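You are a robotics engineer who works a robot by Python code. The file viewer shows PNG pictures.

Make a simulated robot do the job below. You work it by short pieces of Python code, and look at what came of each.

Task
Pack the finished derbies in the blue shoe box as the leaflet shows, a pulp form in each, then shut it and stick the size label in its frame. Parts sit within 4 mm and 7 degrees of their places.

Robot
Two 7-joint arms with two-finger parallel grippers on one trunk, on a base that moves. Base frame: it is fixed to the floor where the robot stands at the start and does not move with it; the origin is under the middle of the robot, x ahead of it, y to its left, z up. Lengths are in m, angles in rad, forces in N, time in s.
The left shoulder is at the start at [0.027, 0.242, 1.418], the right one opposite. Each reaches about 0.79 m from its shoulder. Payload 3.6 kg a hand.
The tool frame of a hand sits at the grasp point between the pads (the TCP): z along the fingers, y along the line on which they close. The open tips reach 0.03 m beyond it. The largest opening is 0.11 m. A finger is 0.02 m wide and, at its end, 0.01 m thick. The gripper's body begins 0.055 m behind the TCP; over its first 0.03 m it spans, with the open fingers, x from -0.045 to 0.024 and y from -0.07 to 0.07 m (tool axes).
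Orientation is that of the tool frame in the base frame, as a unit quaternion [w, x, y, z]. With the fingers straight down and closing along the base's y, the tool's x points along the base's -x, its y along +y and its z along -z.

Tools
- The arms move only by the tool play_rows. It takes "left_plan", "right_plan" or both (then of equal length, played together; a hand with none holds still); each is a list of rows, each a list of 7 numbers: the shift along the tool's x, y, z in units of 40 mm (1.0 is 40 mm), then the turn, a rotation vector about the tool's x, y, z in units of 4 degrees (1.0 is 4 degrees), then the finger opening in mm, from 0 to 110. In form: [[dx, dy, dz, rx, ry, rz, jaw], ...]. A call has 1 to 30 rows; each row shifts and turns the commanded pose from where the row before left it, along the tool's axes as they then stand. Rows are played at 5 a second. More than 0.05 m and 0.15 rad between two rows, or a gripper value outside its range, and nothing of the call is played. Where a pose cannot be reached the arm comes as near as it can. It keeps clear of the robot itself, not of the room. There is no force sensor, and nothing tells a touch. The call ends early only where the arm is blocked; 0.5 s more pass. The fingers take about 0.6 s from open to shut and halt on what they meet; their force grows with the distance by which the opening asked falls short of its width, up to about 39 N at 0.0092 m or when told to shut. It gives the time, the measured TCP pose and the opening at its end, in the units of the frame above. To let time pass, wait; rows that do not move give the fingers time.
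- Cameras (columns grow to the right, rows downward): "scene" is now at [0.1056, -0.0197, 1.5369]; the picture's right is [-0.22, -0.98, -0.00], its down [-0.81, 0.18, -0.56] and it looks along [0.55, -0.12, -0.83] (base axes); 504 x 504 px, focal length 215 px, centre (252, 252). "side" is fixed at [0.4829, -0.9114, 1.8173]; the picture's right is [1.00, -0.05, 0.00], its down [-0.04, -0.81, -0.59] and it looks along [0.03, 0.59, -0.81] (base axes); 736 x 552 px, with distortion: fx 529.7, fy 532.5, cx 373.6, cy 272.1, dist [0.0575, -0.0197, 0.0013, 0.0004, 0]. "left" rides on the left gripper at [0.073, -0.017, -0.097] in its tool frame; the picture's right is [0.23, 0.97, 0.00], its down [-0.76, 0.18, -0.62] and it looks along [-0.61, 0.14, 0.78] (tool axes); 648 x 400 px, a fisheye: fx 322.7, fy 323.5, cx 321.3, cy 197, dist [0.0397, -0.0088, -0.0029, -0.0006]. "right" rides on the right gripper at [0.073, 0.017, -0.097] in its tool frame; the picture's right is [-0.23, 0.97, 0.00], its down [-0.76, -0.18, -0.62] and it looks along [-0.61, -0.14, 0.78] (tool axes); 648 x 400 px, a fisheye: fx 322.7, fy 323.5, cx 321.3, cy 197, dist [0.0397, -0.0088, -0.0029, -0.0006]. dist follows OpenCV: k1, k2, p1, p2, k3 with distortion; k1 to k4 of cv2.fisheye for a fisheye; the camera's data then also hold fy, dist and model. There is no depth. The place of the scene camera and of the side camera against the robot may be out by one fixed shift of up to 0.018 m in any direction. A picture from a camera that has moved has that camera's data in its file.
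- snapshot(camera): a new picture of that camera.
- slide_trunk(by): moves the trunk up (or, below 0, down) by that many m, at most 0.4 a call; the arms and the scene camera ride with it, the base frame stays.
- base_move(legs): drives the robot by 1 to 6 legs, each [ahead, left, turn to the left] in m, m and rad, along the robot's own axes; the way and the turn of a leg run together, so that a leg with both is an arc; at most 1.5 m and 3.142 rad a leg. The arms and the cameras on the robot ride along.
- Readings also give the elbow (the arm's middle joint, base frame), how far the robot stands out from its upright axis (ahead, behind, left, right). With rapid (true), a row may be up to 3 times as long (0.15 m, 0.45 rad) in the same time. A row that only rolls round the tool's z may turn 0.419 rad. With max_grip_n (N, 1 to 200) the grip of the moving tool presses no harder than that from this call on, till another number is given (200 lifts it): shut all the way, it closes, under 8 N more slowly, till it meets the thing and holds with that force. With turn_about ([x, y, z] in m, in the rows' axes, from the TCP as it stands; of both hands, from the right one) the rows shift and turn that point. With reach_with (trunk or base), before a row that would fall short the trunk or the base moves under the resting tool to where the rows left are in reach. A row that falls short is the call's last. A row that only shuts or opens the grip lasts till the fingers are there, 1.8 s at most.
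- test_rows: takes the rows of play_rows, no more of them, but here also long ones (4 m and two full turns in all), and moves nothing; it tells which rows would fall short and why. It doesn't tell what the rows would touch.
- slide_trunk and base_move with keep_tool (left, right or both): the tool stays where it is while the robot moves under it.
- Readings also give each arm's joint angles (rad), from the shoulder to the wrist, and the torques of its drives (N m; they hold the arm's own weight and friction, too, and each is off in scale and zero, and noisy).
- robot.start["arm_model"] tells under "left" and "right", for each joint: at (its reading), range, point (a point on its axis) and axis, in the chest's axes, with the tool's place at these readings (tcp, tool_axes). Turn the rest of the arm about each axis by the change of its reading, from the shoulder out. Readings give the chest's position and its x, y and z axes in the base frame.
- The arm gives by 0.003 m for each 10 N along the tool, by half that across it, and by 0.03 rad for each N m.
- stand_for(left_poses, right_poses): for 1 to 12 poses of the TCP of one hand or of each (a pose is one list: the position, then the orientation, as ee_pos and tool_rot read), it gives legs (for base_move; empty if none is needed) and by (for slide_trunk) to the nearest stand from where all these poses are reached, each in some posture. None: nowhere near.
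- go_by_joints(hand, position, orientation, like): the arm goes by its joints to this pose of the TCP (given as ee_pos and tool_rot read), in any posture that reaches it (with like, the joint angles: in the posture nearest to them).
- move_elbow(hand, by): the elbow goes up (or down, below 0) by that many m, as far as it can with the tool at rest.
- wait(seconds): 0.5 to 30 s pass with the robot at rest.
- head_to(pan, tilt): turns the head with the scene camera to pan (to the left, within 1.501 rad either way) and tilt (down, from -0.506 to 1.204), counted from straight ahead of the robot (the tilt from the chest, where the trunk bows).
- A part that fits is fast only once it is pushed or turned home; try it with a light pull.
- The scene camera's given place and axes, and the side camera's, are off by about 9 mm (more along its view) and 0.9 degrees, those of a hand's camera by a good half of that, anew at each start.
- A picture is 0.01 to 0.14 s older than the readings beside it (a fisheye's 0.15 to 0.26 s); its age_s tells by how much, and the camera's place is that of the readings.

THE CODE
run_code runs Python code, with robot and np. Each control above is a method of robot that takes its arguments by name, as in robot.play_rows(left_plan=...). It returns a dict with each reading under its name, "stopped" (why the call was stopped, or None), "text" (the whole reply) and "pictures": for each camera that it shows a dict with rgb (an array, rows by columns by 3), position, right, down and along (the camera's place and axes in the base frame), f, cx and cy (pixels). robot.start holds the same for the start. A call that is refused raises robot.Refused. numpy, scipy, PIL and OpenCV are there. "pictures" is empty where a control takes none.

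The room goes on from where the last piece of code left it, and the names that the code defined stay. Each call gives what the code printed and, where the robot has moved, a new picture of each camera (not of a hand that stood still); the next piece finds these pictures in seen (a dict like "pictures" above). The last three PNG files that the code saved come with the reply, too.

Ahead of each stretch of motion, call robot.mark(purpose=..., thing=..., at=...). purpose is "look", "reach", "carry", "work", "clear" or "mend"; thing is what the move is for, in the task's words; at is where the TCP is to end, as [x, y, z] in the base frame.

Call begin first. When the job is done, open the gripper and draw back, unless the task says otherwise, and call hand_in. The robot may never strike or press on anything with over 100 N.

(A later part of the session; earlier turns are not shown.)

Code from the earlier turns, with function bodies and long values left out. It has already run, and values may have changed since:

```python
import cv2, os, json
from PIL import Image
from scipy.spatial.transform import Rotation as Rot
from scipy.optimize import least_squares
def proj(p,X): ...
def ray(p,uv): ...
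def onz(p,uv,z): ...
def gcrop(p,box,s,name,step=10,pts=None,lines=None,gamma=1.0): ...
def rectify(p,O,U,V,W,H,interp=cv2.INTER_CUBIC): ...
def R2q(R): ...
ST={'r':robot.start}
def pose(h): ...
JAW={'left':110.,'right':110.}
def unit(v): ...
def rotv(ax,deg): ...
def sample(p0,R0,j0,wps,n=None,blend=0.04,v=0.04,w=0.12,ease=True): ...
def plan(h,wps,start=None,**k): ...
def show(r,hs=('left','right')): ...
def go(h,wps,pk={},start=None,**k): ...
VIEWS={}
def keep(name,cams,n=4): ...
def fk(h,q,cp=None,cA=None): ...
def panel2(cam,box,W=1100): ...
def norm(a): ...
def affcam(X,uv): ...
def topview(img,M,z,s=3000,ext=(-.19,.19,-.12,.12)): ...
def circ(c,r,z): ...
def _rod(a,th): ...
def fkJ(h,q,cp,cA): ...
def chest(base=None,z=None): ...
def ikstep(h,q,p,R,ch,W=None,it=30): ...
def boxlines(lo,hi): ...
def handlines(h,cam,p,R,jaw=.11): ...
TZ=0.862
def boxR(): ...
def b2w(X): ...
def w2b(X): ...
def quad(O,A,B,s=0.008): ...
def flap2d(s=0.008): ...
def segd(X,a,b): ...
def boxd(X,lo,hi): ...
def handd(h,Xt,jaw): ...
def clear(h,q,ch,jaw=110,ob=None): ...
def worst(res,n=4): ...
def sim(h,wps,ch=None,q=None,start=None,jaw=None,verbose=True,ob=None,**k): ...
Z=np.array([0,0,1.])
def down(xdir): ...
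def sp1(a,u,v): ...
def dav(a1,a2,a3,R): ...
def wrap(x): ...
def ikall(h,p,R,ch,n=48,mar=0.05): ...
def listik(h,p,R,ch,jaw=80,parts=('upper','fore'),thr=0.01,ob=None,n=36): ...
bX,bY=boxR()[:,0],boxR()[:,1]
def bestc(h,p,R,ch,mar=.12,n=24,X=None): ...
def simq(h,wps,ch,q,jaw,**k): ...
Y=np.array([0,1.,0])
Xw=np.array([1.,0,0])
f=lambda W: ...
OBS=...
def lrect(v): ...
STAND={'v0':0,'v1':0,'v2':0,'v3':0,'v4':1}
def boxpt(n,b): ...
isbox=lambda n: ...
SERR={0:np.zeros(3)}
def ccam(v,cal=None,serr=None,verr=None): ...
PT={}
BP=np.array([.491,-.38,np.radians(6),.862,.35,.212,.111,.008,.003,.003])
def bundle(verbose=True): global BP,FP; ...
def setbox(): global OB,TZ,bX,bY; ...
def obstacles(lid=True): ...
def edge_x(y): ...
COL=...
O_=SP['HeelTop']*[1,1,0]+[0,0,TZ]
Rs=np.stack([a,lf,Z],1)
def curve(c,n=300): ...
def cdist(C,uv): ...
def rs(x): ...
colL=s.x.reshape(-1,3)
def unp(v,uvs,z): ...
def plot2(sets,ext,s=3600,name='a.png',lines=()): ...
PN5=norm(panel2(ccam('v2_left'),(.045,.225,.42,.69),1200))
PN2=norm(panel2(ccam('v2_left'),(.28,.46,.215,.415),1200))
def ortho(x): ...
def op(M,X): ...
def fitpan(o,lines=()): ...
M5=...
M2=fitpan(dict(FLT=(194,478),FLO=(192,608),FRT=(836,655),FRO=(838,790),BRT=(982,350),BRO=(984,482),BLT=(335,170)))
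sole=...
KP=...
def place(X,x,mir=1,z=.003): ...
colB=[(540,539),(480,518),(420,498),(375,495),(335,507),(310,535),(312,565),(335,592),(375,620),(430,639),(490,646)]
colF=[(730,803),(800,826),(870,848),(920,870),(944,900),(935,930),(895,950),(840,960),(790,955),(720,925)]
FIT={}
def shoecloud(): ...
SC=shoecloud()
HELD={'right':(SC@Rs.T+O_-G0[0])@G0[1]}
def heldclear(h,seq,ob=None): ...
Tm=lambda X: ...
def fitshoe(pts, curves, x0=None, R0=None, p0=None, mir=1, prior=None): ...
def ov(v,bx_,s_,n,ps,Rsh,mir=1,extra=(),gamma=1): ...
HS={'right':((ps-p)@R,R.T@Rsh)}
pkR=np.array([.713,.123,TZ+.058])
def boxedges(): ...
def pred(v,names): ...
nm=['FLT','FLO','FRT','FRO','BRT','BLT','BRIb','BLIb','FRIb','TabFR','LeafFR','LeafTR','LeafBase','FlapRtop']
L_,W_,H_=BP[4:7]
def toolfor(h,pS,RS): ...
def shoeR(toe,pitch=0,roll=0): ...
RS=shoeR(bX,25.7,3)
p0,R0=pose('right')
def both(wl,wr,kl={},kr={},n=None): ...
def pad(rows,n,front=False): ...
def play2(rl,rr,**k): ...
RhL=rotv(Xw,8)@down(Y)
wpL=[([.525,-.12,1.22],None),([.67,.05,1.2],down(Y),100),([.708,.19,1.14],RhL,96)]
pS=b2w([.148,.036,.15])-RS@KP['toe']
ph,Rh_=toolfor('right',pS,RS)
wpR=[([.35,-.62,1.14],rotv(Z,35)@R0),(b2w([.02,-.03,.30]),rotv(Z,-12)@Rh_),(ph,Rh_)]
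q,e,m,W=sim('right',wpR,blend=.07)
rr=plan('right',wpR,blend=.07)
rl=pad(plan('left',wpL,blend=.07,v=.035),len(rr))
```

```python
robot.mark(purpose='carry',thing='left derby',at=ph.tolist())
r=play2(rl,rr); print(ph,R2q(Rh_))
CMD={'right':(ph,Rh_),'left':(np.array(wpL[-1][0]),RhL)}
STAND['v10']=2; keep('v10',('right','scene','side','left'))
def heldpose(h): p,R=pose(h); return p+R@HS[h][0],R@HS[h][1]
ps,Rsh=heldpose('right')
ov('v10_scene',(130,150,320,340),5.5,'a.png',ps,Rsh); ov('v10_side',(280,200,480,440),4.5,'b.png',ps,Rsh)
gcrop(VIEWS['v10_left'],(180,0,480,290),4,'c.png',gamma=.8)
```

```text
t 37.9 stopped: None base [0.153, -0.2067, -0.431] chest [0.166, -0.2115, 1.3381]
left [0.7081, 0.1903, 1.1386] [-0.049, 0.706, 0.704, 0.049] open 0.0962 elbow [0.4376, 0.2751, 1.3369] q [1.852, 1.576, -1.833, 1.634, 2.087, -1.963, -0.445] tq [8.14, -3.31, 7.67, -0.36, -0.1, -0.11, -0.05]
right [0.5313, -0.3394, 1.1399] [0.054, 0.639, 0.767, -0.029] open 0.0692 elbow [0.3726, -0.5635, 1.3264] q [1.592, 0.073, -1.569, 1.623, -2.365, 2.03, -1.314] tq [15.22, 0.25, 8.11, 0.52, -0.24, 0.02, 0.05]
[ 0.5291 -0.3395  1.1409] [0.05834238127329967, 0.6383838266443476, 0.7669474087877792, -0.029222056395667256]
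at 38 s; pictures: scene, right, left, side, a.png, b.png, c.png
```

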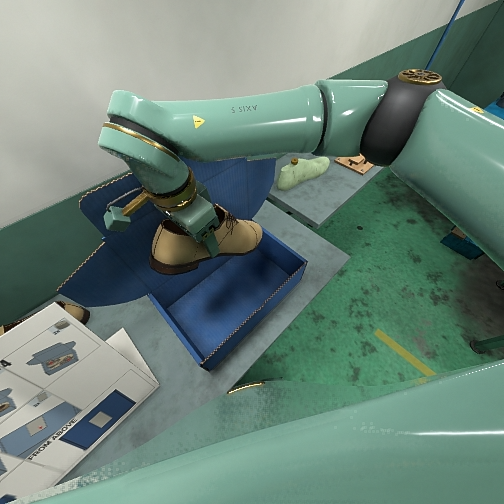

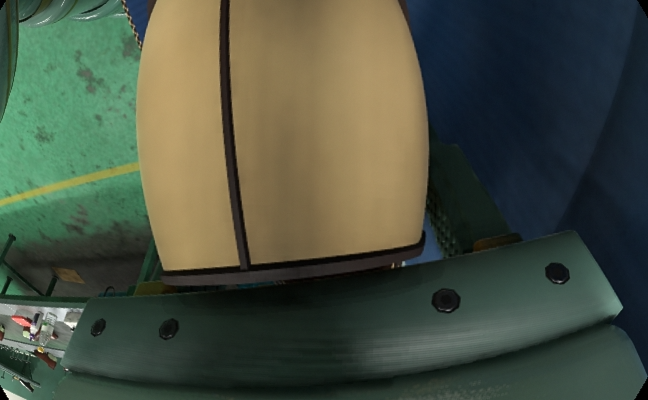

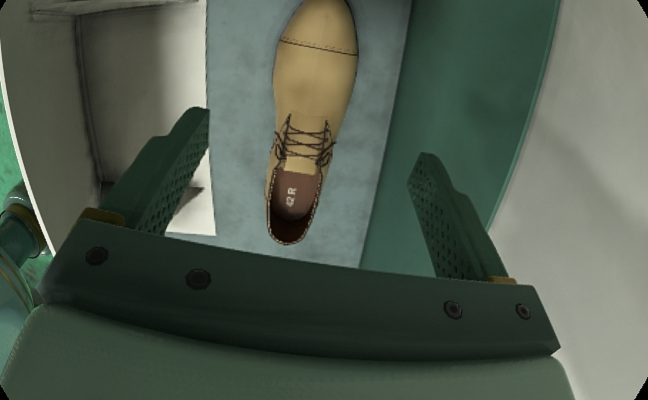

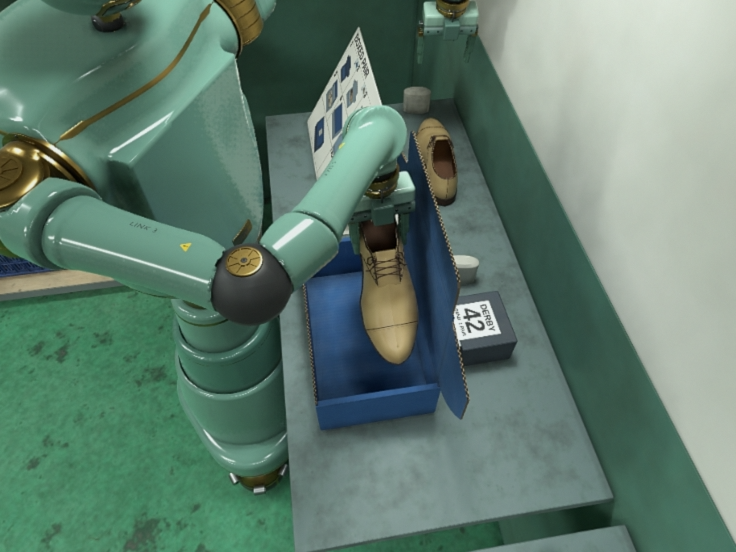

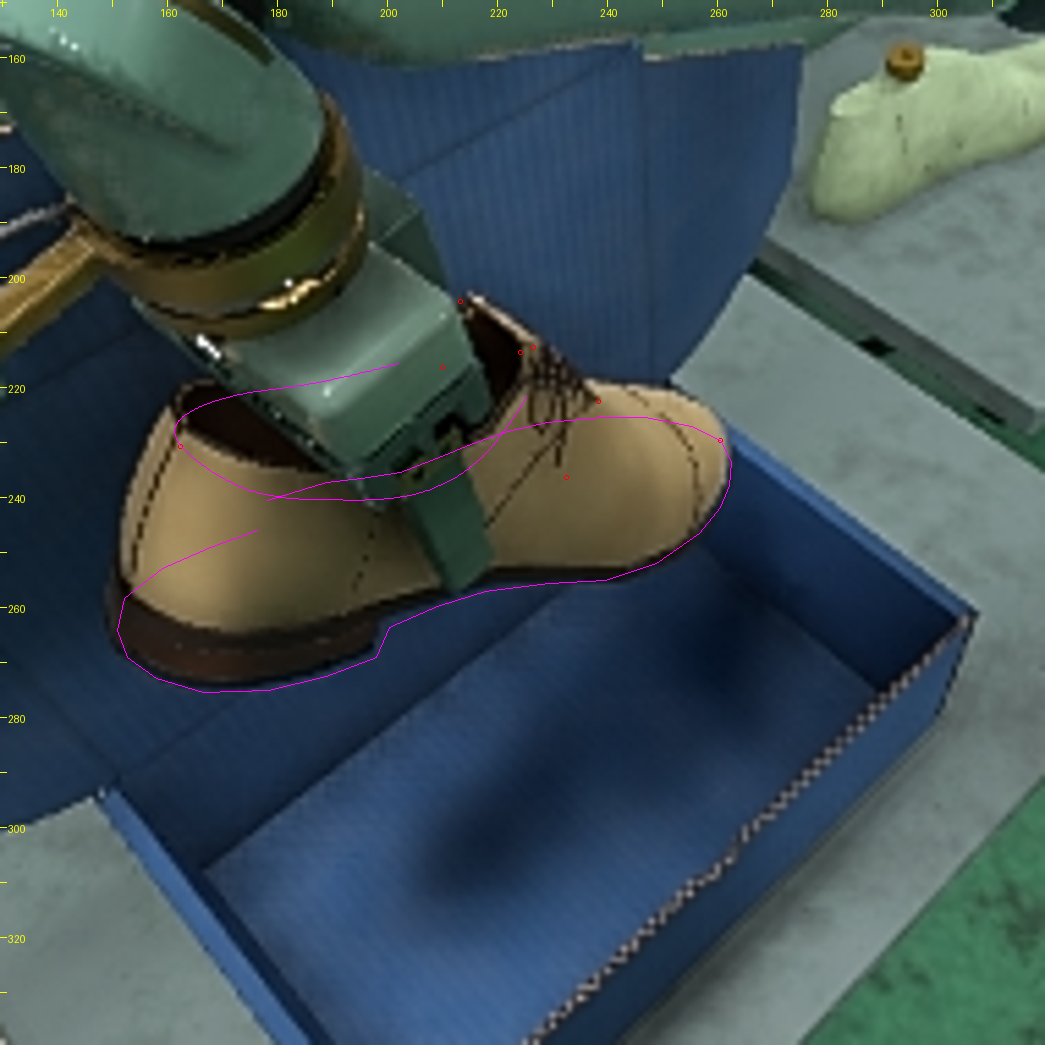

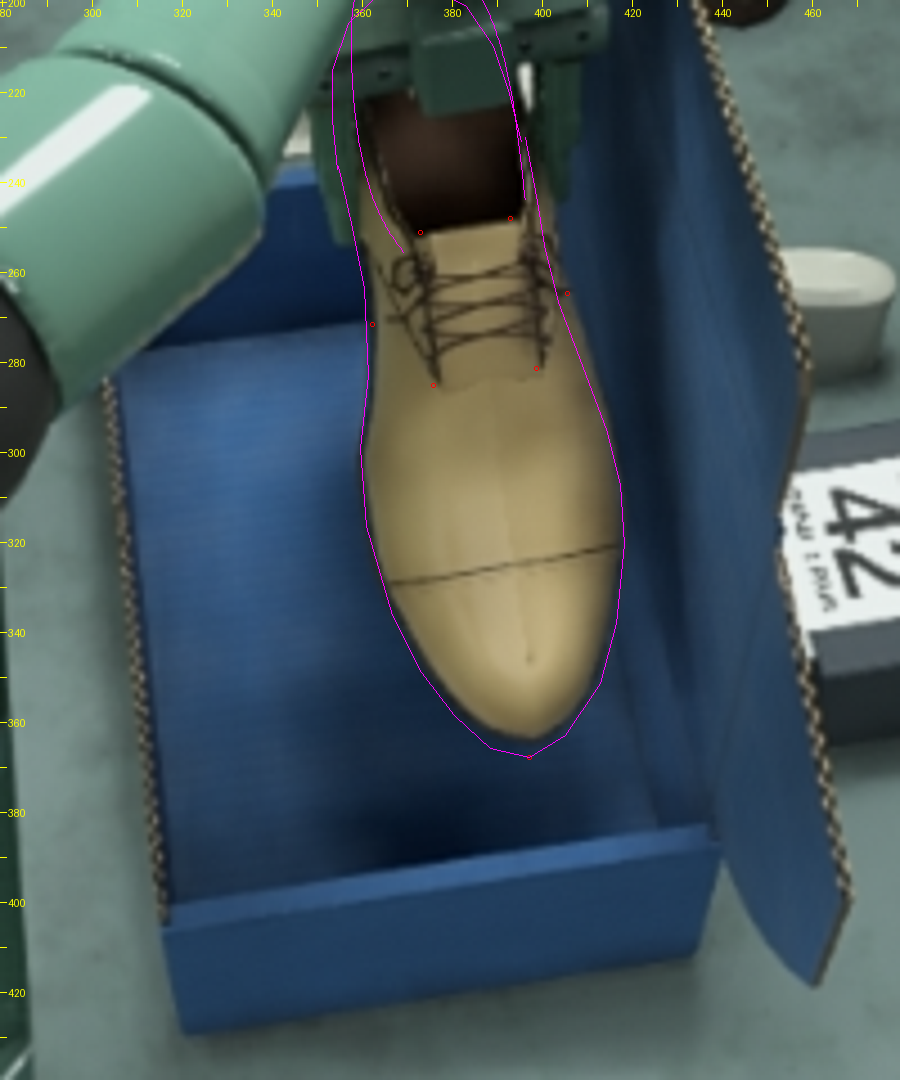

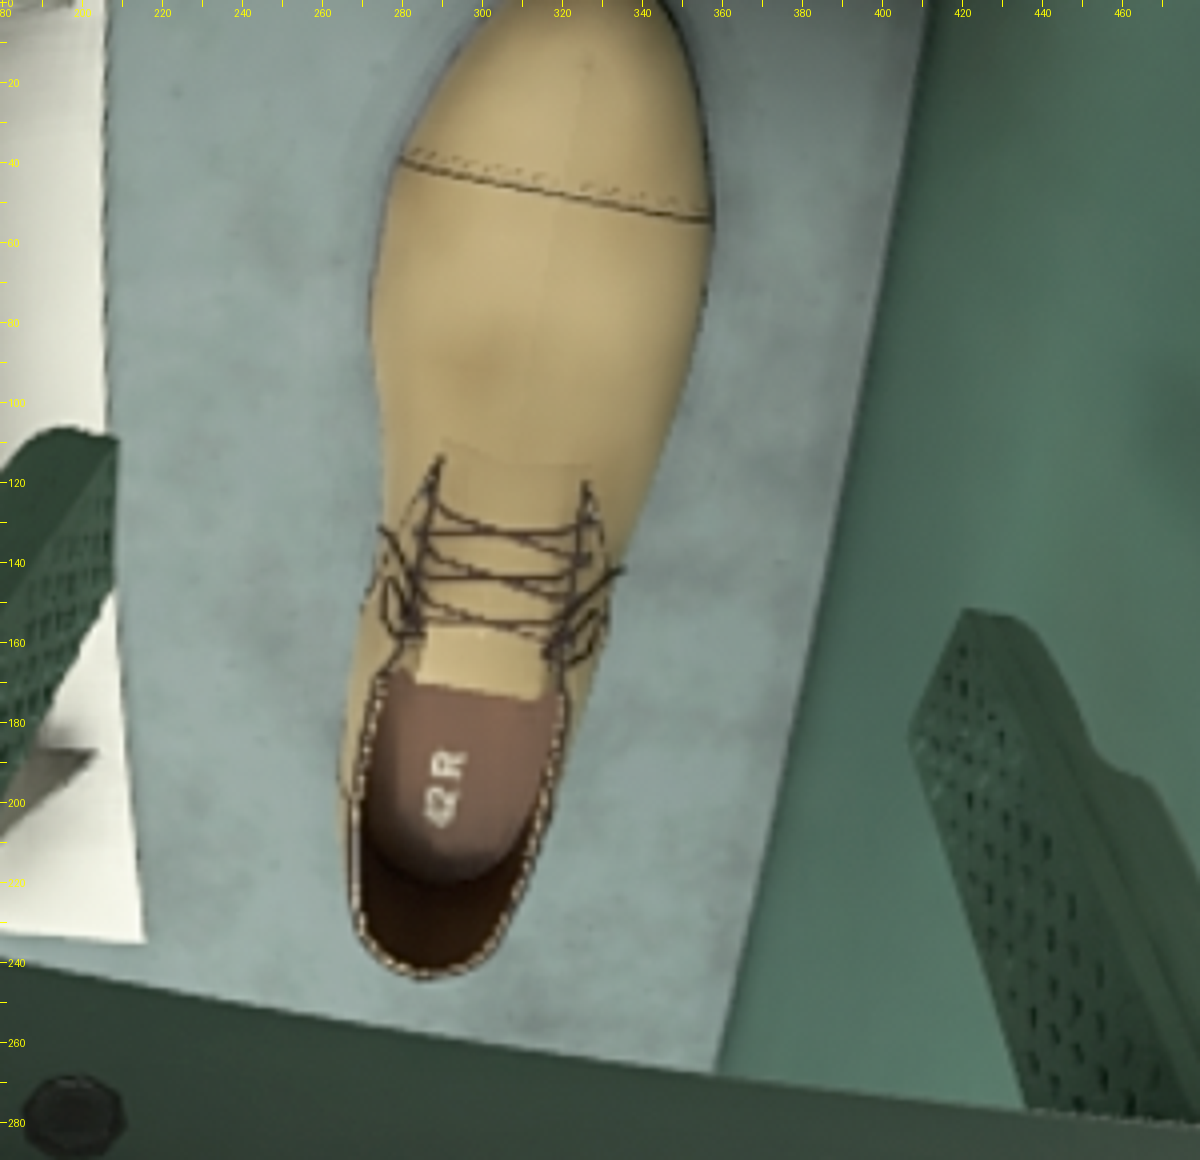

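```python
cl=ccam('v10_left')
Rr0=shoeR([0,1,0]); pr0=np.array([.7156,-.0074,TZ])
ptsR=[('v10_left','sR',(289.7,113.3)),('v10_left','sL',(326,119.7)),('v10_left','heel',(286,243.3)),('v2_side','heel',(447.5,178.5))]
colR10=[(273,172),(269.5,186),(267.7,205),(267.7,225),(271,235),(278,241.3),(287,243.3),(297,240.5),(305,233),(312,217),(317,199),(320,182)]
flat=lambda p,R:np.r_[(p[2]-TZ)/.0005,R[2,:2]/.002]
pr,Rr=fitshoe(ptsR,[('v10_left',curve(colL),colR10)],R0=Rr0,p0=pr0,mir=-1,prior=flat); print(pr,np.degrees(np.arctan2(Rr[1,0],Rr[0,0])),'cam in shoe',(cl['position']-pr)@Rr)
im=rectify(cl,pr+Rr@[-.12,.08,.012],Rr@[.44,0,0],Rr@[0,-.16,0],1540,560)
g=cv2.cvtColor(im,cv2.COLOR_RGB2GRAY); mix=np.dstack([g,g[::-1],g[::-1]])
Image.fromarray(np.vstack([im,mix])).save('a.png')
# widths along the shoe
hsv=im.astype(int); msk=(hsv[...,0]-hsv[...,2]>-3)|(g<60)
for x in np.arange(0.02,.29,.02):
    col=msk[:,int((x+.12)*3500)]; idx=np.where(col[60:500])[0]+60
    if len(idx): print(round(x,2),round(.08-idx[0]/3500,4),round(.08-idx[-1]/3500,4),'centre %.4f'%(.08-(idx[0]+idx[-1])/7000))
for uv in((412,0),(385,130),(358,267)): print('wall',onz(cl,uv,TZ))
```

```text
res [ 0.3  0.4  0.4  0.1  0.3  0.6  1.8 -0.3 -1.  -0.8 -0.6  0.   0.6  0.5
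 -0.4  0.2  0.6 -0.3 -0.1  0.1 -0.1 -0.  -0. ]
[ 0.7206 -0.0067  0.8513] 92.05469350863225 cam in shoe [0.254  0.017  0.3939]
0.02 0.04 -0.0369 centre 0.0016
0.04 0.0406 -0.0386 centre 0.0010
0.06 0.0409 -0.0403 centre 0.0003
0.08 0.0397 -0.0414 centre -0.0009
0.1 0.0371 -0.0414 centre -0.0021
0.12 0.0374 -0.0429 centre -0.0027
0.14 0.04 -0.0454 centre -0.0027
0.16 0.0446 -0.0474 centre -0.0014
0.18 0.0494 -0.0491 centre 0.0001
0.2 0.0497 -0.0486 centre 0.0006
0.22 0.0497 -0.0477 centre 0.0010
0.24 0.0449 -0.0423 centre 0.0013
0.26 0.0374 -0.0351 centre 0.0011
0.28 0.0629 -0.028 centre 0.0174
wall [0.8051 0.3038 0.8513]
wall [0.8196 0.137  0.8513]
wall [ 0.8517 -0.0987  0.8513]
at 38 s; pictures: a.png
```

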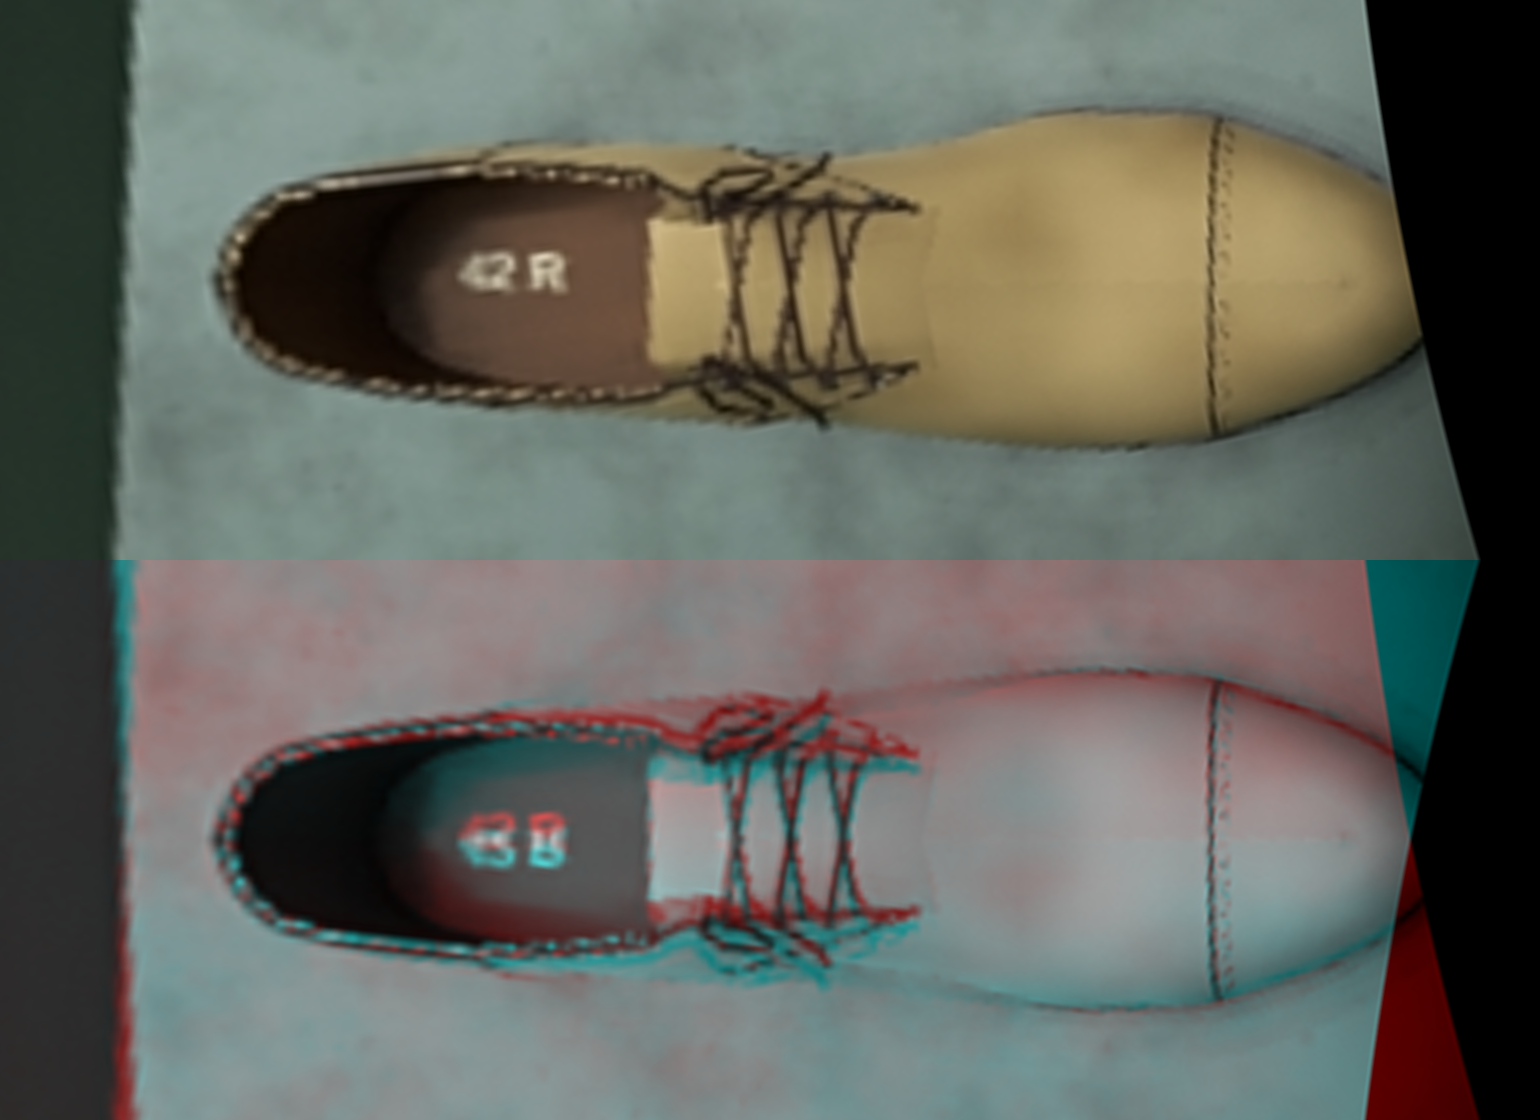

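```python
gcrop(VIEWS['v10_scene'],(145,195,270,280),10,'a.png',gamma=.7)
gcrop(VIEWS['v10_side'],(345,220,430,370),8,'b.png',gamma=.8)
```

```text
at 38 s; pictures: a.png, b.png
```

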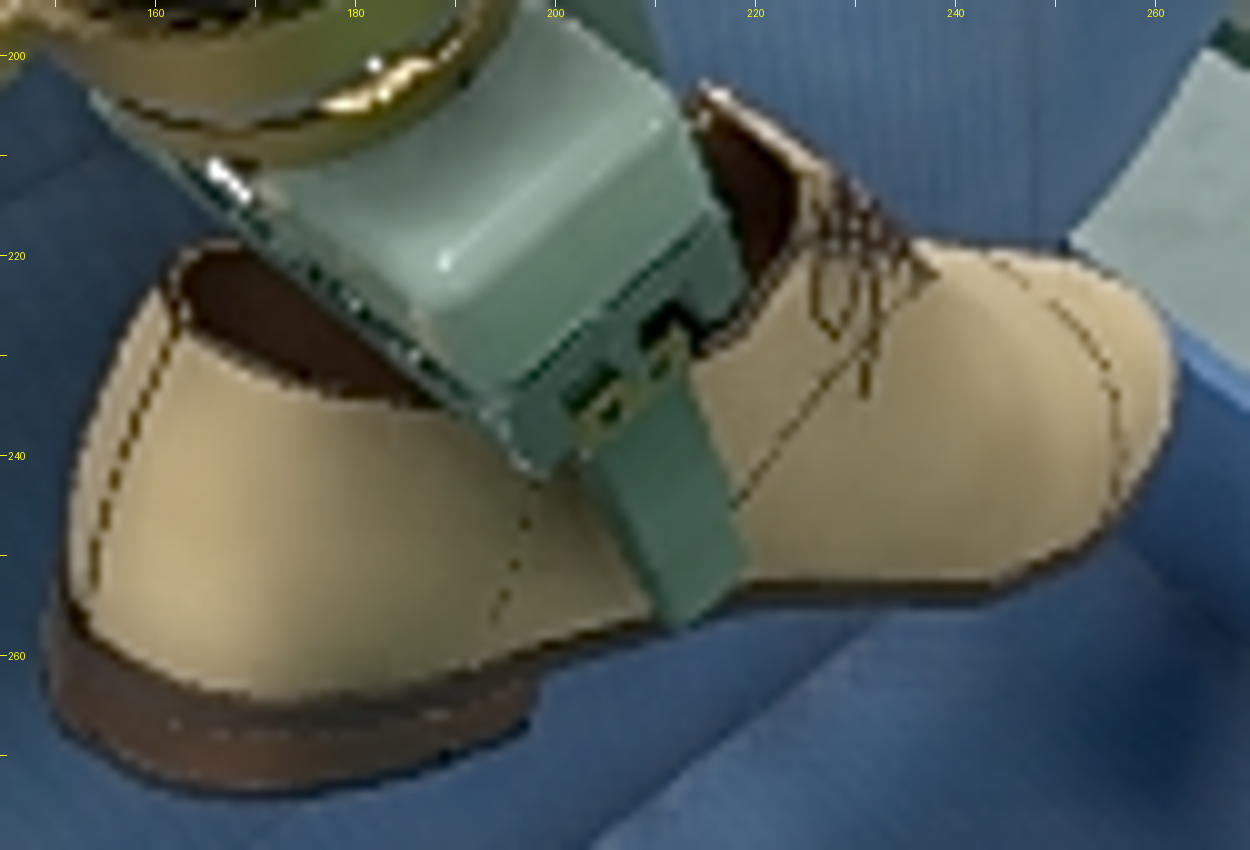

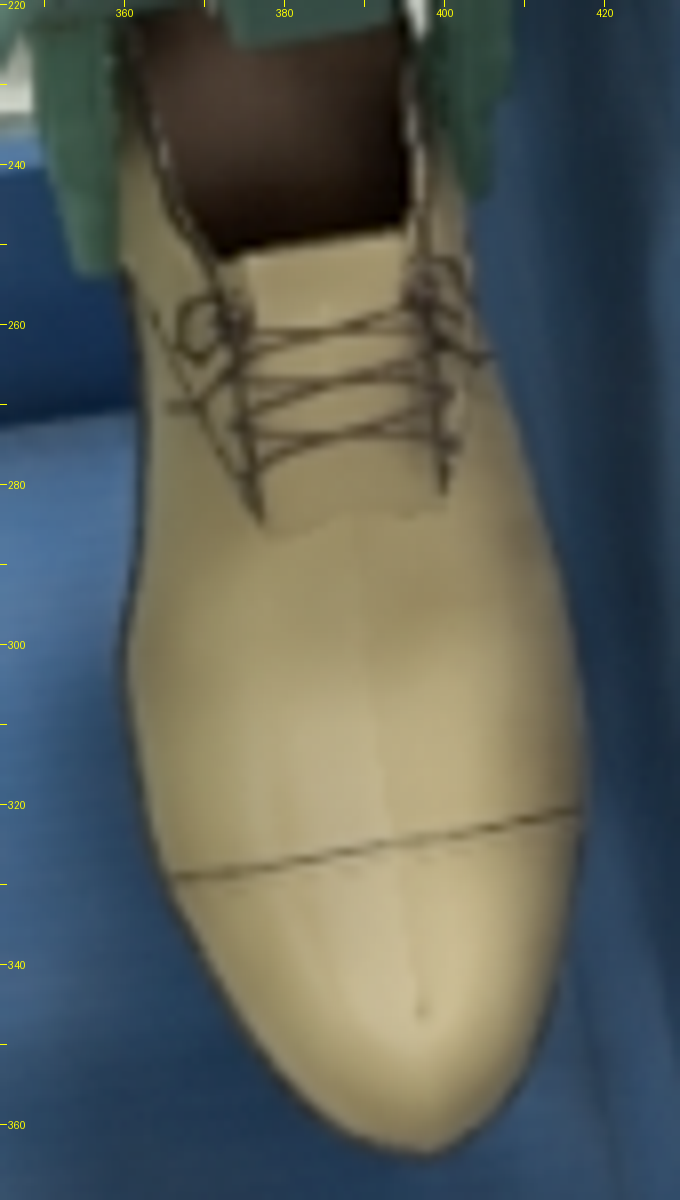

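```python
SO={ # pose name -> view -> key -> uv   (R side = medial of the left shoe)
'Lt':{'v0_side':dict(heel=(528.5,433),sL=(438,461.5),sR=(432.7,439),lL=(456,473),tR=(463.5,429.5),hbL=(491,474.5),capL=(400,496),qL=(477,474.5)),
      'v4_right':dict(heel=(56,27.5),sL=(129.7,149),lL=(137,118.7),tR=(75.5,131.5),hbL=(137.3,47),qL=(138.5,73.5)),
      'v5_right':dict(tR=(266.5,167.7),tL=(305.5,160.5),sL=(326,180.5),lL=(338.7,139.3)),
      'v4_left':dict(sR=(188.7,153.5),tR=(190.3,191),tL=(173.5,190.5),lR=(204,162),capR=(208,92),qR=(217.5,170.5)),
      'v4_scene':dict(sL=(301,285),sR=(288.7,283.3),capR=(275.7,310),capL=(305.7,313))},
'L8':{'v8_scene':dict(tL=(393.3,249),sR=(368,270),sL=(385,273),lR=(360.3,257.7),capR=(343,294.7),qR=(356.5,244)),'v8_side':dict(tR=(489,511.5),sR=(457,522))},
'L10':{'v10_scene':dict(heel=(162,227),tL=(215,202.7),sR=(238.3,222),lR=(231,234.3),capR=(255.5,246.7),hbR=(197.5,267),heelb=(153.3,255)),
       'v10_side':dict(tR=(375,251),tL=(395.5,248.3),sR=(377.3,285.3),sL=(400,281.3),lR=(365,270.3),lL=(406.3,264),capR=(365,329.3),capL=(417.5,320.7))},
'Rt':{'v10_left':dict(sR=(289.7,113.3),sL=(326,119.7),heel=(286,243.3),tR=(283.5,170),tL=(313,174),lR=(274,131),lL=(335.3,141.7),capR=(279.3,39),capL=(357.3,54.7)),'v2_side':dict(heel=(447.5,178.5),heelb=(446,198.5))}}
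SCV={'Lt':[(v,'col',u) for v,u in COL.items()]+[('v6_right','col',[(153,2),(142,25),(137,55),(140,85),(152,115),(170,147),(190,175),(352,2),(372,35),(390,70),(403,110),(410,160),(412,220)])],
 'L10':[('v10_scene','col',[(165,219.5),(162,223),(166,230),(175,233.3),(187,235),(216,229.5)]),('v10_side','col',[(361,226),(364.5,238),(396.3,232),(397,243)])],
 'Rt':[('v10_left','col',colR10),('v2_side','col',[(432,152),(432,163),(434.5,171),(440,177),(453,177),(456,168),(454,156)])],'L8':[]}
KP.update(capR=np.array([.235,-.043,.008]),capL=np.array([.235,.043,.008]),hbL=np.array([.061,.035,0]),hbR=np.array([.061,-.037,0]),heelb=np.array([-.008,-.001,.026]),qL=np.array([.09,.035,.02]),qR=np.array([.09,-.035,.02]))
p8,R8=VIEWS['v8_right']['tp'],VIEWS['v8_right']['tR']
POSE={'Lt':(O_*[1,1,0]+[0,0,TZ],Rs),'L8':(p8+R8@HS['right'][0],R8@HS['right'][1]),'L10':heldpose('right'),'Rt':(pr,Rr)}
keys=[k for k in KP if k!='toe']; K0=np.array([KP[k] for k in keys]); pn=['L8','L10','Rt']; cams={v:ccam(v) for o in SO.values() for v in o}; cams['v6_right']=ccam('v6_right')
def unx(x):
    K=dict(zip(keys,x[:3*len(keys)].reshape(-1,3))); k=3*len(keys); c=x[k:k+30].reshape(-1,3); k+=30
    Po={'Lt':POSE['Lt']}
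    for i,n in enumerate(pn): d=x[k+6*i:k+6*i+6]; Po[n]=(POSE[n][0]+d[:3],POSE[n][1]@Rot.from_rotvec(d[3:]).as_matrix())
    return K,c,Po
def fs(x,det=False):
    K,c,Po=unx(x); r=[]; C=curve(c,120)
    for n,o in SO.items():
        m=np.array([1,-1 if n[0]=='R' else 1,1]); p,R=Po[n]
        for v,d in o.items():
            e=proj(cams[v],np.array([K[k] for k in d])*m@R.T+p)-np.array(list(d.values())); r.append(e.ravel()/.6)
            if det: print(n,v,{k:x_.round(1).tolist() for k,x_ in zip(d,e) if np.abs(x_).max()>1})
        for v,_,uv in SCV[n]:
            e=cdist(proj(cams[v],C*m@R.T+p),uv); r.append(e/(4 if v=='v6_right' else .8))
            if det: print('   col',v,np.sqrt((e**2).mean()).round(2))
    p,R=Po['Rt']; r+=[flat(p,R),(np.array([K[k] for k in keys])-K0).ravel()/.008,(c-colL).ravel()/.004,[K['hbL'][2]/.0005,K['hbR'][2]/.0005],(K['heel']-c[5])/.0005]
    for k in('t','s','l','cap','hb','q'): r.append((K[k+'L']-K[k+'R'])[[0,2]]/.001)
    r.append((c[1:5,[0,2]]-c[9:5:-1,[0,2]]).ravel()/.0015)
    return np.concatenate(r)
s=least_squares(fs,np.r_[K0.ravel(),colL.ravel(),np.zeros(18)],x_scale=.003,loss='soft_l1'); fs(s.x,True)
K,colN,Po=unx(s.x)
for k in K: print(k,K[k])
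print(colN)
```

```text
Lt v0_side {}
Lt v4_right {}
Lt v5_right {}
Lt v4_left {'tL': [-0.2, 1.0], 'capR': [-0.9, 3.0]}
Lt v4_scene {'capL': [-1.6, 1.4]}
   col v5_right 0.54
   col v4_right 0.37
   col v0_side 0.46
   col v6_right 2.82
L8 v8_scene {'tL': [-1.0, 0.3]}
L8 v8_side {}
L10 v10_scene {}
L10 v10_side {'tL': [-1.8, 0.4]}
   col v10_scene 0.49
   col v10_side 0.72
Rt v10_left {}
Rt v2_side {'heel': [1.3, 0.1]}
   col v10_left 0.23
   col v2_side 0.29
tR [ 0.1116 -0.0169  0.1048]
tL [0.1122 0.0125 0.105 ]
sL [0.1613 0.0179 0.0749]
sR [ 0.1612 -0.0198  0.0744]
lL [0.1333 0.0354 0.0582]
lR [ 0.1335 -0.034   0.058 ]
heel [ 0.0004 -0.0016  0.081 ]
capR [ 0.2285 -0.0472  0.0069]
capL [0.2274 0.045  0.0075]
hbL [ 0.0615  0.0349 -0.0001]
hbR [ 0.0616 -0.0381  0.    ]
heelb [-0.0094 -0.0031  0.0266]
qL [0.0906 0.0352 0.0192]
qR [ 0.0907 -0.0361  0.0193]
[[ 0.1149 -0.0231  0.0893]
 [ 0.0981 -0.0277  0.0757]
 [ 0.0641 -0.0302  0.0701]
 [ 0.0349 -0.0286  0.0744]
 [ 0.01   -0.0211  0.0795]
 [ 0.0008 -0.0018  0.0812]
 [ 0.0116  0.0157  0.0796]
 [ 0.0348  0.0238  0.0746]
 [ 0.0643  0.0263  0.0711]
 [ 0.099   0.0246  0.0753]]
at 38 s; pictures: none, as the robot has not moved
```

```python
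KP.update(K); colL=colN; POSE.update(Po)
zf=lambda x:np.interp(x,[0,.06,.09,.13,.17,.23,.29],[.026,.023,.019,.012,.007,.007,.012])
xs=np.arange(-.02,.31,1/3500); ws=np.arange(-.005,.065,1/3500); XX,WW=np.meshgrid(xs,ws)
def strip(img,pf,side):
    Xs=np.stack([XX,side*WW-.0015,zf(XX)],-1).reshape(-1,3); uv=pf(Xs).astype(np.float32)
    return cv2.remap(img,uv[:,0].reshape(XX.shape),uv[:,1].reshape(XX.shape),cv2.INTER_CUBIC)
ST_={}
for n,v,side in(('Lt','v4_right',1),('Lt','v0_side',1),('L10','v10_scene',-1),('L8','v8_scene',-1)):
    p,R=POSE[n]; c=ccam(v); ST_[v]=strip(VIEWS[v]['rgb'],lambda X:proj(c,X@R.T+p),side)
    d=(c['position']-p)@R-[.13,0,0]; print(v,np.degrees(np.arctan2(d[2],abs(d[1]))))
# the floating shoe of panel 2: same x,y as in panel 5, lifted
ST_['pan2']=strip(PN2,lambda X:op(M2,place(X,[-.002,.049,0],1,z=.043)),-1)
Image.fromarray(np.vstack([norm(s_) for s_ in ST_.values()])).save('a.png')
gcrop(PN2,(300,180,950,560),2,'b.png',step=50,lines=[op(M2,place(c,[-.002,.049,0],1,z=.043)) for c in(curve(colL),sole)],pts=op(M2,place(np.array(list(KP.values())),[-.002,.049,0],1,z=.043)))
```

```text
v4_right 54.21507110492171
v0_side 75.00314641905416
v10_scene 48.13526201747239
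v8_scene 70.98949251181179
at 38 s; pictures: a.png, b.png
```

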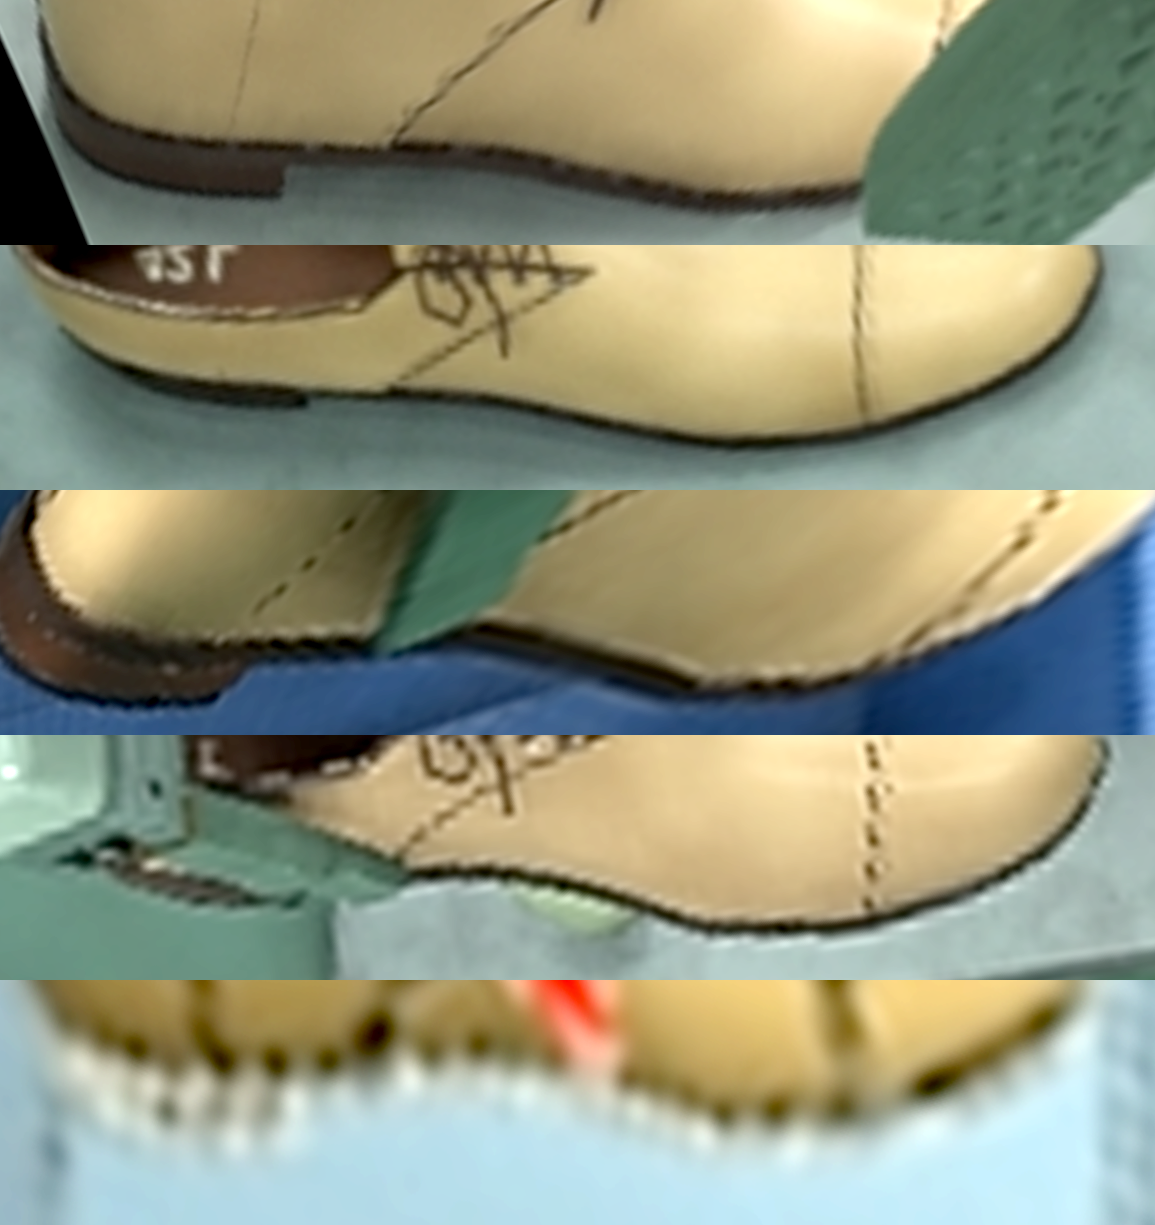

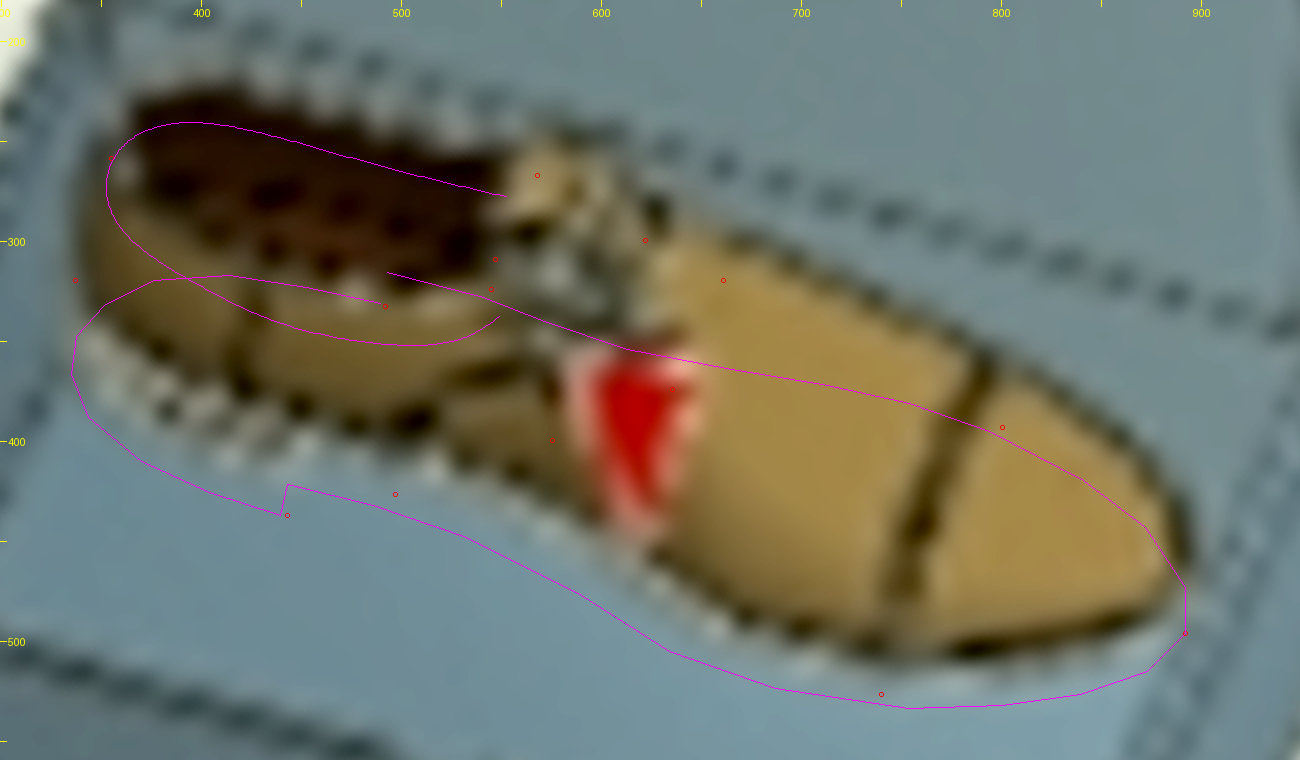

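```python
PN4=norm(panel2(ccam('v1_left'),(.755,.935,.215,.415),1200))
def fb(x): return np.r_[cdist(op(M5,place(curve(colL),x,1)),colB),(op(M5,place([KP[k] for k in('tL','sR','lR','qR')],x,1))-[(607,539),(700,682),(616,720),(503,752)]).ravel()*.7,cdist(op(M5,place(sole,x,1)),[(279,685),(300,722),(1040,812),(990,884)])*.7]
def ff(x): return np.r_[cdist(op(M5,place(curve(colL),x,-1)),colF),(op(M5,place([KP['tL'],KP['sR']],x,-1))-[(660,762),(525,853)]).ravel()*.7]
for f_,x0,k in((fb,[0,.05,0],'b'),(ff,[0,-.05,np.pi],'f')):
    s=least_squares(f_,x0,x_scale=.01); print(k,s.x[:2],np.degrees(s.x[2]),s.fun.round(0)); FIT[k]=s.x
    s=least_squares(lambda x:f_([x[0],x[1],x0[2]]),x0[:2],x_scale=.01); print('  fixed yaw',s.x,np.sqrt((s.fun**2).mean()))
gcrop(PN5,(200,450,1100,1020),1.5,'a.png',step=50,lines=[op(M5,place(c,FIT[k],m)) for c in(curve(colL),) for k,m in(('b',1),('f',-1))],pts=np.vstack([op(M5,place(np.array(list(KP.values())),FIT[k],m)) for k,m in(('b',1),('f',-1))]))
gcrop(PN4,(150,150,1100,850),1.4,'b.png',step=50)
ps,Rsh=POSE['L10']; p,R=VIEWS['v10_right']['tp'],VIEWS['v10_right']['tR']; HS['right']=((ps-p)@R,R.T@Rsh); HELD['right']=(SC@Rsh.T+ps-p)@R
def inbox(ps,Rsh):
    Rb=boxR().T@Rsh; return w2b(ps+Rsh@[.143,0,0]),'yaw %.1f pitch %.1f roll %.1f'%tuple(np.degrees([np.arctan2(Rb[1,0],Rb[0,0]),np.arcsin(-Rb[2,0]),np.arcsin(Rb[2,1])]))
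print(inbox(ps,Rsh),'toe',w2b(ps+Rsh@KP['toe']),'tcp in shoe',(p-ps)@Rsh,'tool z',R[:,2]@Rsh,'tool y',R[:,1]@Rsh)
```

```text
b [-0.0019  0.05  ] 0.7682145315400248 [ 1. -5. -8. -3.  4.  3. -0. -3. -6. -1.  4. -3. -5. -2. -1. -1. -2.  1.
  3.  4.  6. -2. -2.]
  fixed yaw [-0.0018  0.049 ] 3.8356556119491168
f [ 0.0015 -0.0461] 180.18050141860456 [ 3.  2.  0. -2.  2.  4. -1.  5.  3. -6. 11.  4. -2. -3.]
  fixed yaw [ 0.0015 -0.0458] 4.223797658966639
(array([0.0035, 0.0378, 0.2106]), 'yaw 1.4 pitch 28.7 roll 1.4') toe [0.1411 0.038  0.1442] tcp in shoe [ 0.0735 -0.0016  0.0508] tool z [ 0.5814  0.0077 -0.8136] tool y [-0.0513  0.9983 -0.0272]
at 38 s; pictures: a.png, b.png
```

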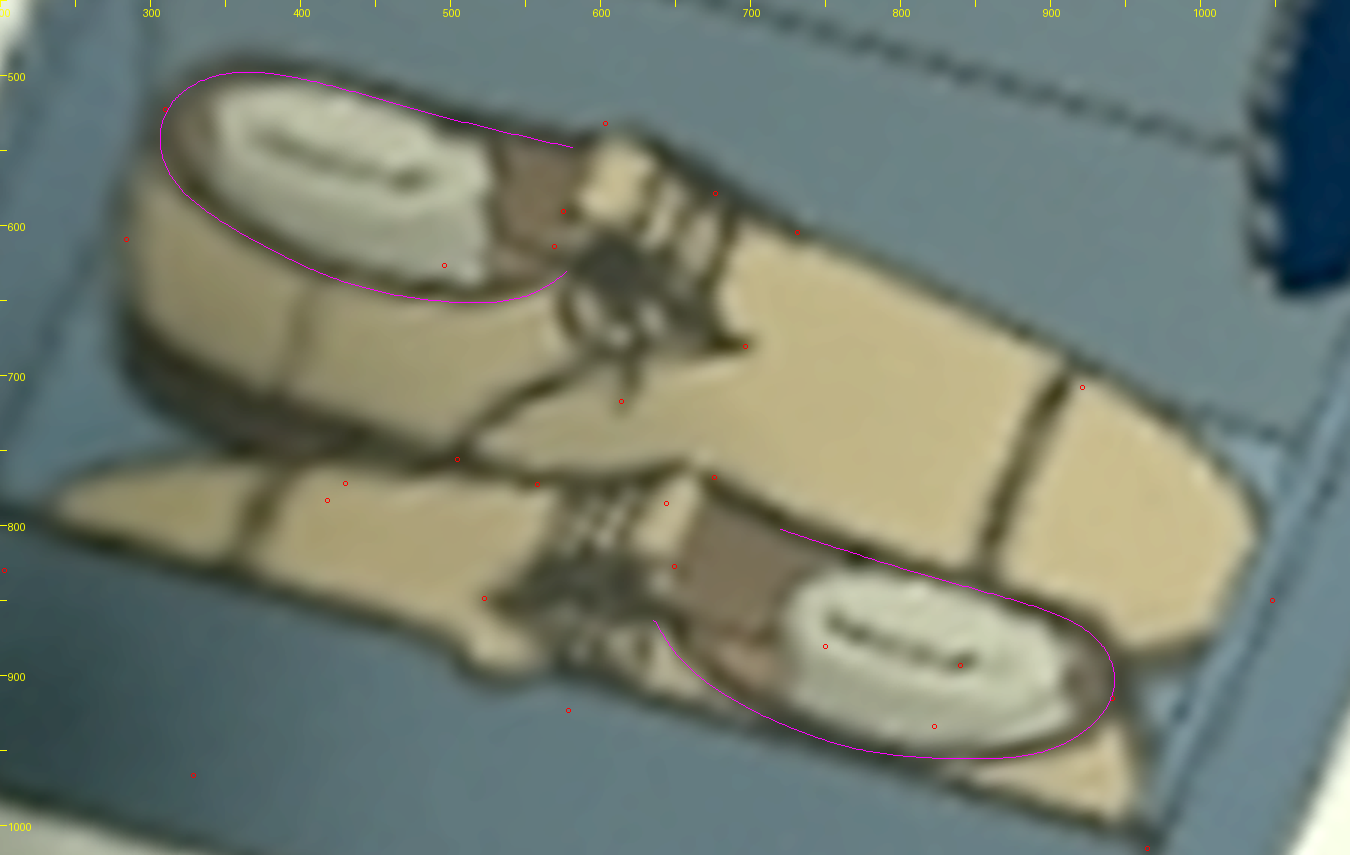

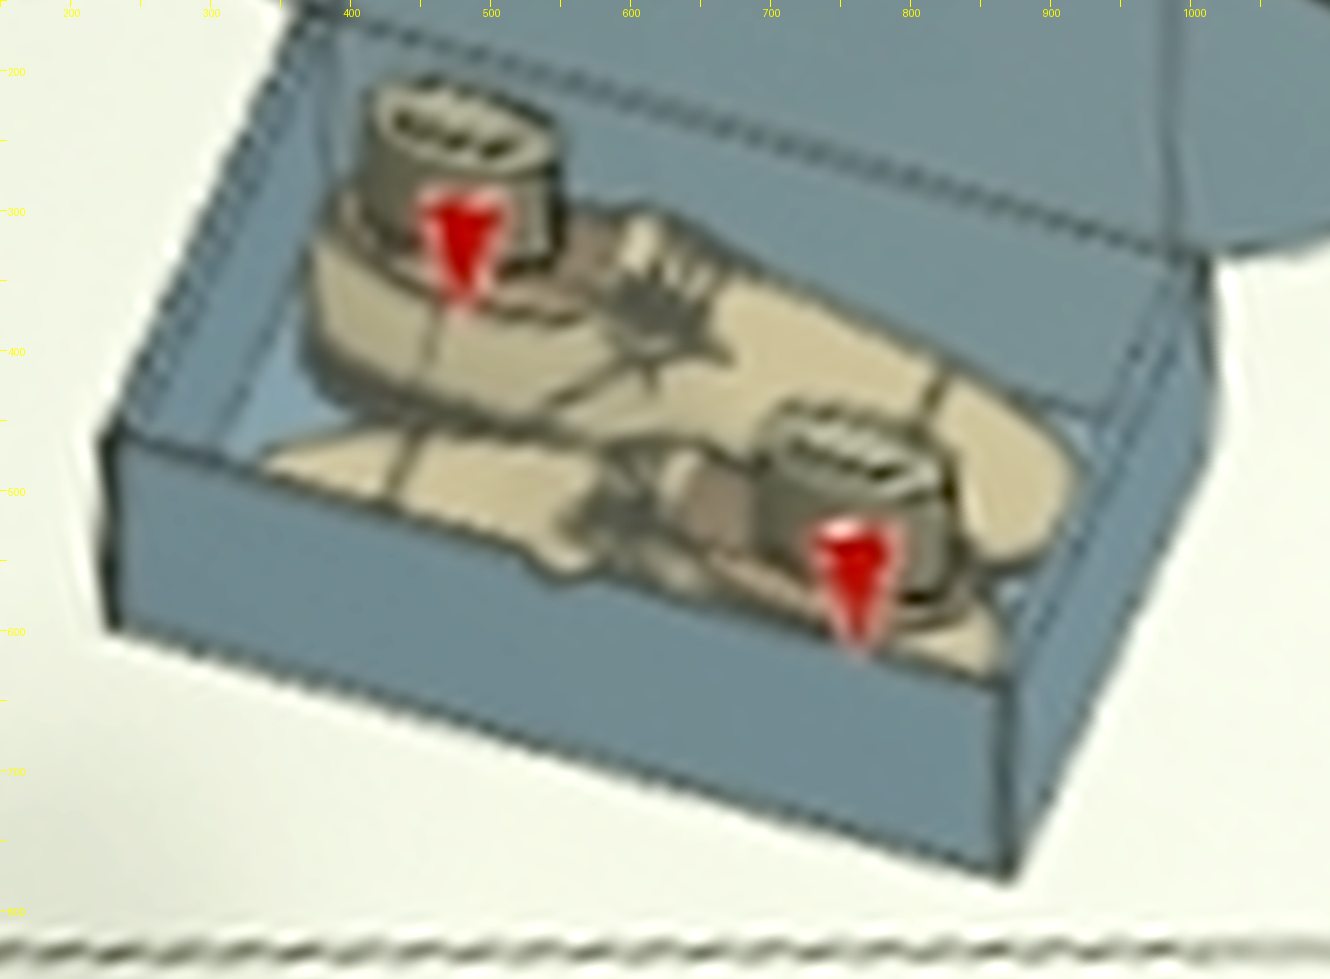

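```python
p0,R0=pose('right'); pts,_,_,_,_=fkJ('right',ST['r']['right_joint angles'],*chest())
c=ccam('v10_side'); d=ray(c,(408,130)); w=pts[5]-c['position']; print('wrist radius toward lid',np.linalg.norm(w-d*(w@d)))
Rpl=rotv(bX,.6)@rotv(Z,-1.15)@R0
def tcp_at(th,Yc=.0465,Xt=.1505):
    t=np.radians(th); zt=.003+.008*max(0,1-th/5)
    piv=b2w([Xt-.209*np.cos(t)+.025*np.sin(t),Yc,zt+.209*np.sin(t)+.025*np.cos(t)]); return piv-.022*Rpl[:,2]
wp=[(tcp_at(28.7,.044)+[0,0,.03],Rpl),(tcp_at(28.7,.046),None)]+[(tcp_at(t),None) for t in(20,12,6,2.5)]
print([w2b(w[0]).round(3) for w in wp])
sim('right',wp,v=.022,blend=.015)
robot.mark(purpose='carry',thing='left derby',at=wp[-1][0].tolist())
r=go('right',wp,v=.022,blend=.015)
STAND['v11']=2; keep('v11',('right','scene','side'))
print(w2b(pose('right')[0]))
def tgtpose(k): x=FIT[k] if k in FIT else k; return b2w(place([0,0,0],x)[0]),boxR()@_rod(Z,x[2])
FIT['L']=np.array([-.0017,.0495,0]); FIT['R']=np.array([.0017,-.046,np.pi])
ps,Rsh=tgtpose('L')
ov('v11_scene',(140,200,320,380),6,'a.png',ps,Rsh,gamma=.7); ov('v11_side',(300,210,460,420),5,'b.png',ps,Rsh,gamma=.8); ov('v11_right',(0,0,648,320),2,'c.png',ps,Rsh,extra=boxedges(),gamma=.6)
```

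```text
wrist radius toward lid 0.050074822103966826
[array([-0.023,  0.043,  0.177]), array([-0.023,  0.045,  0.147]), array([-0.04 ,  0.046,  0.12 ]), array([-0.051,  0.046,  0.093]), array([-0.057,  0.046,  0.072]), array([-0.06 ,  0.046,  0.063])]
13 rows err 0.0001 lim 0.27 dq 0.05 q [ 1.13 -0.08 -1.74  1.22 -2.6   1.64 -1.23] elbow [ 0.353 -0.502  1.19 ] [('body-lid', 0.007, 10), ('body-box', 0.007, 12), ('wrist-lid', 0.009, 9), ('fore-lid', 0.019, 9), ('fing-box', 0.02, 10)]
t 41.0 stopped: None base [0.153, -0.2067, -0.431] chest [0.1662, -0.2115, 1.3372]
right [0.5412, -0.3136, 0.9161] [0.066, 0.646, 0.76, -0.028] open 0.0692 elbow [0.3558, -0.4999, 1.2043] q [1.197, -0.098, -1.824, 1.227, -2.508, 1.581, -1.159] tq [11.48, -2.81, 5.24, 1.97, 0.18, 0.01, 0.07]
[-0.0575  0.0467  0.0648]
at 41 s; pictures: scene, right, side, a.png, b.png, c.png
```

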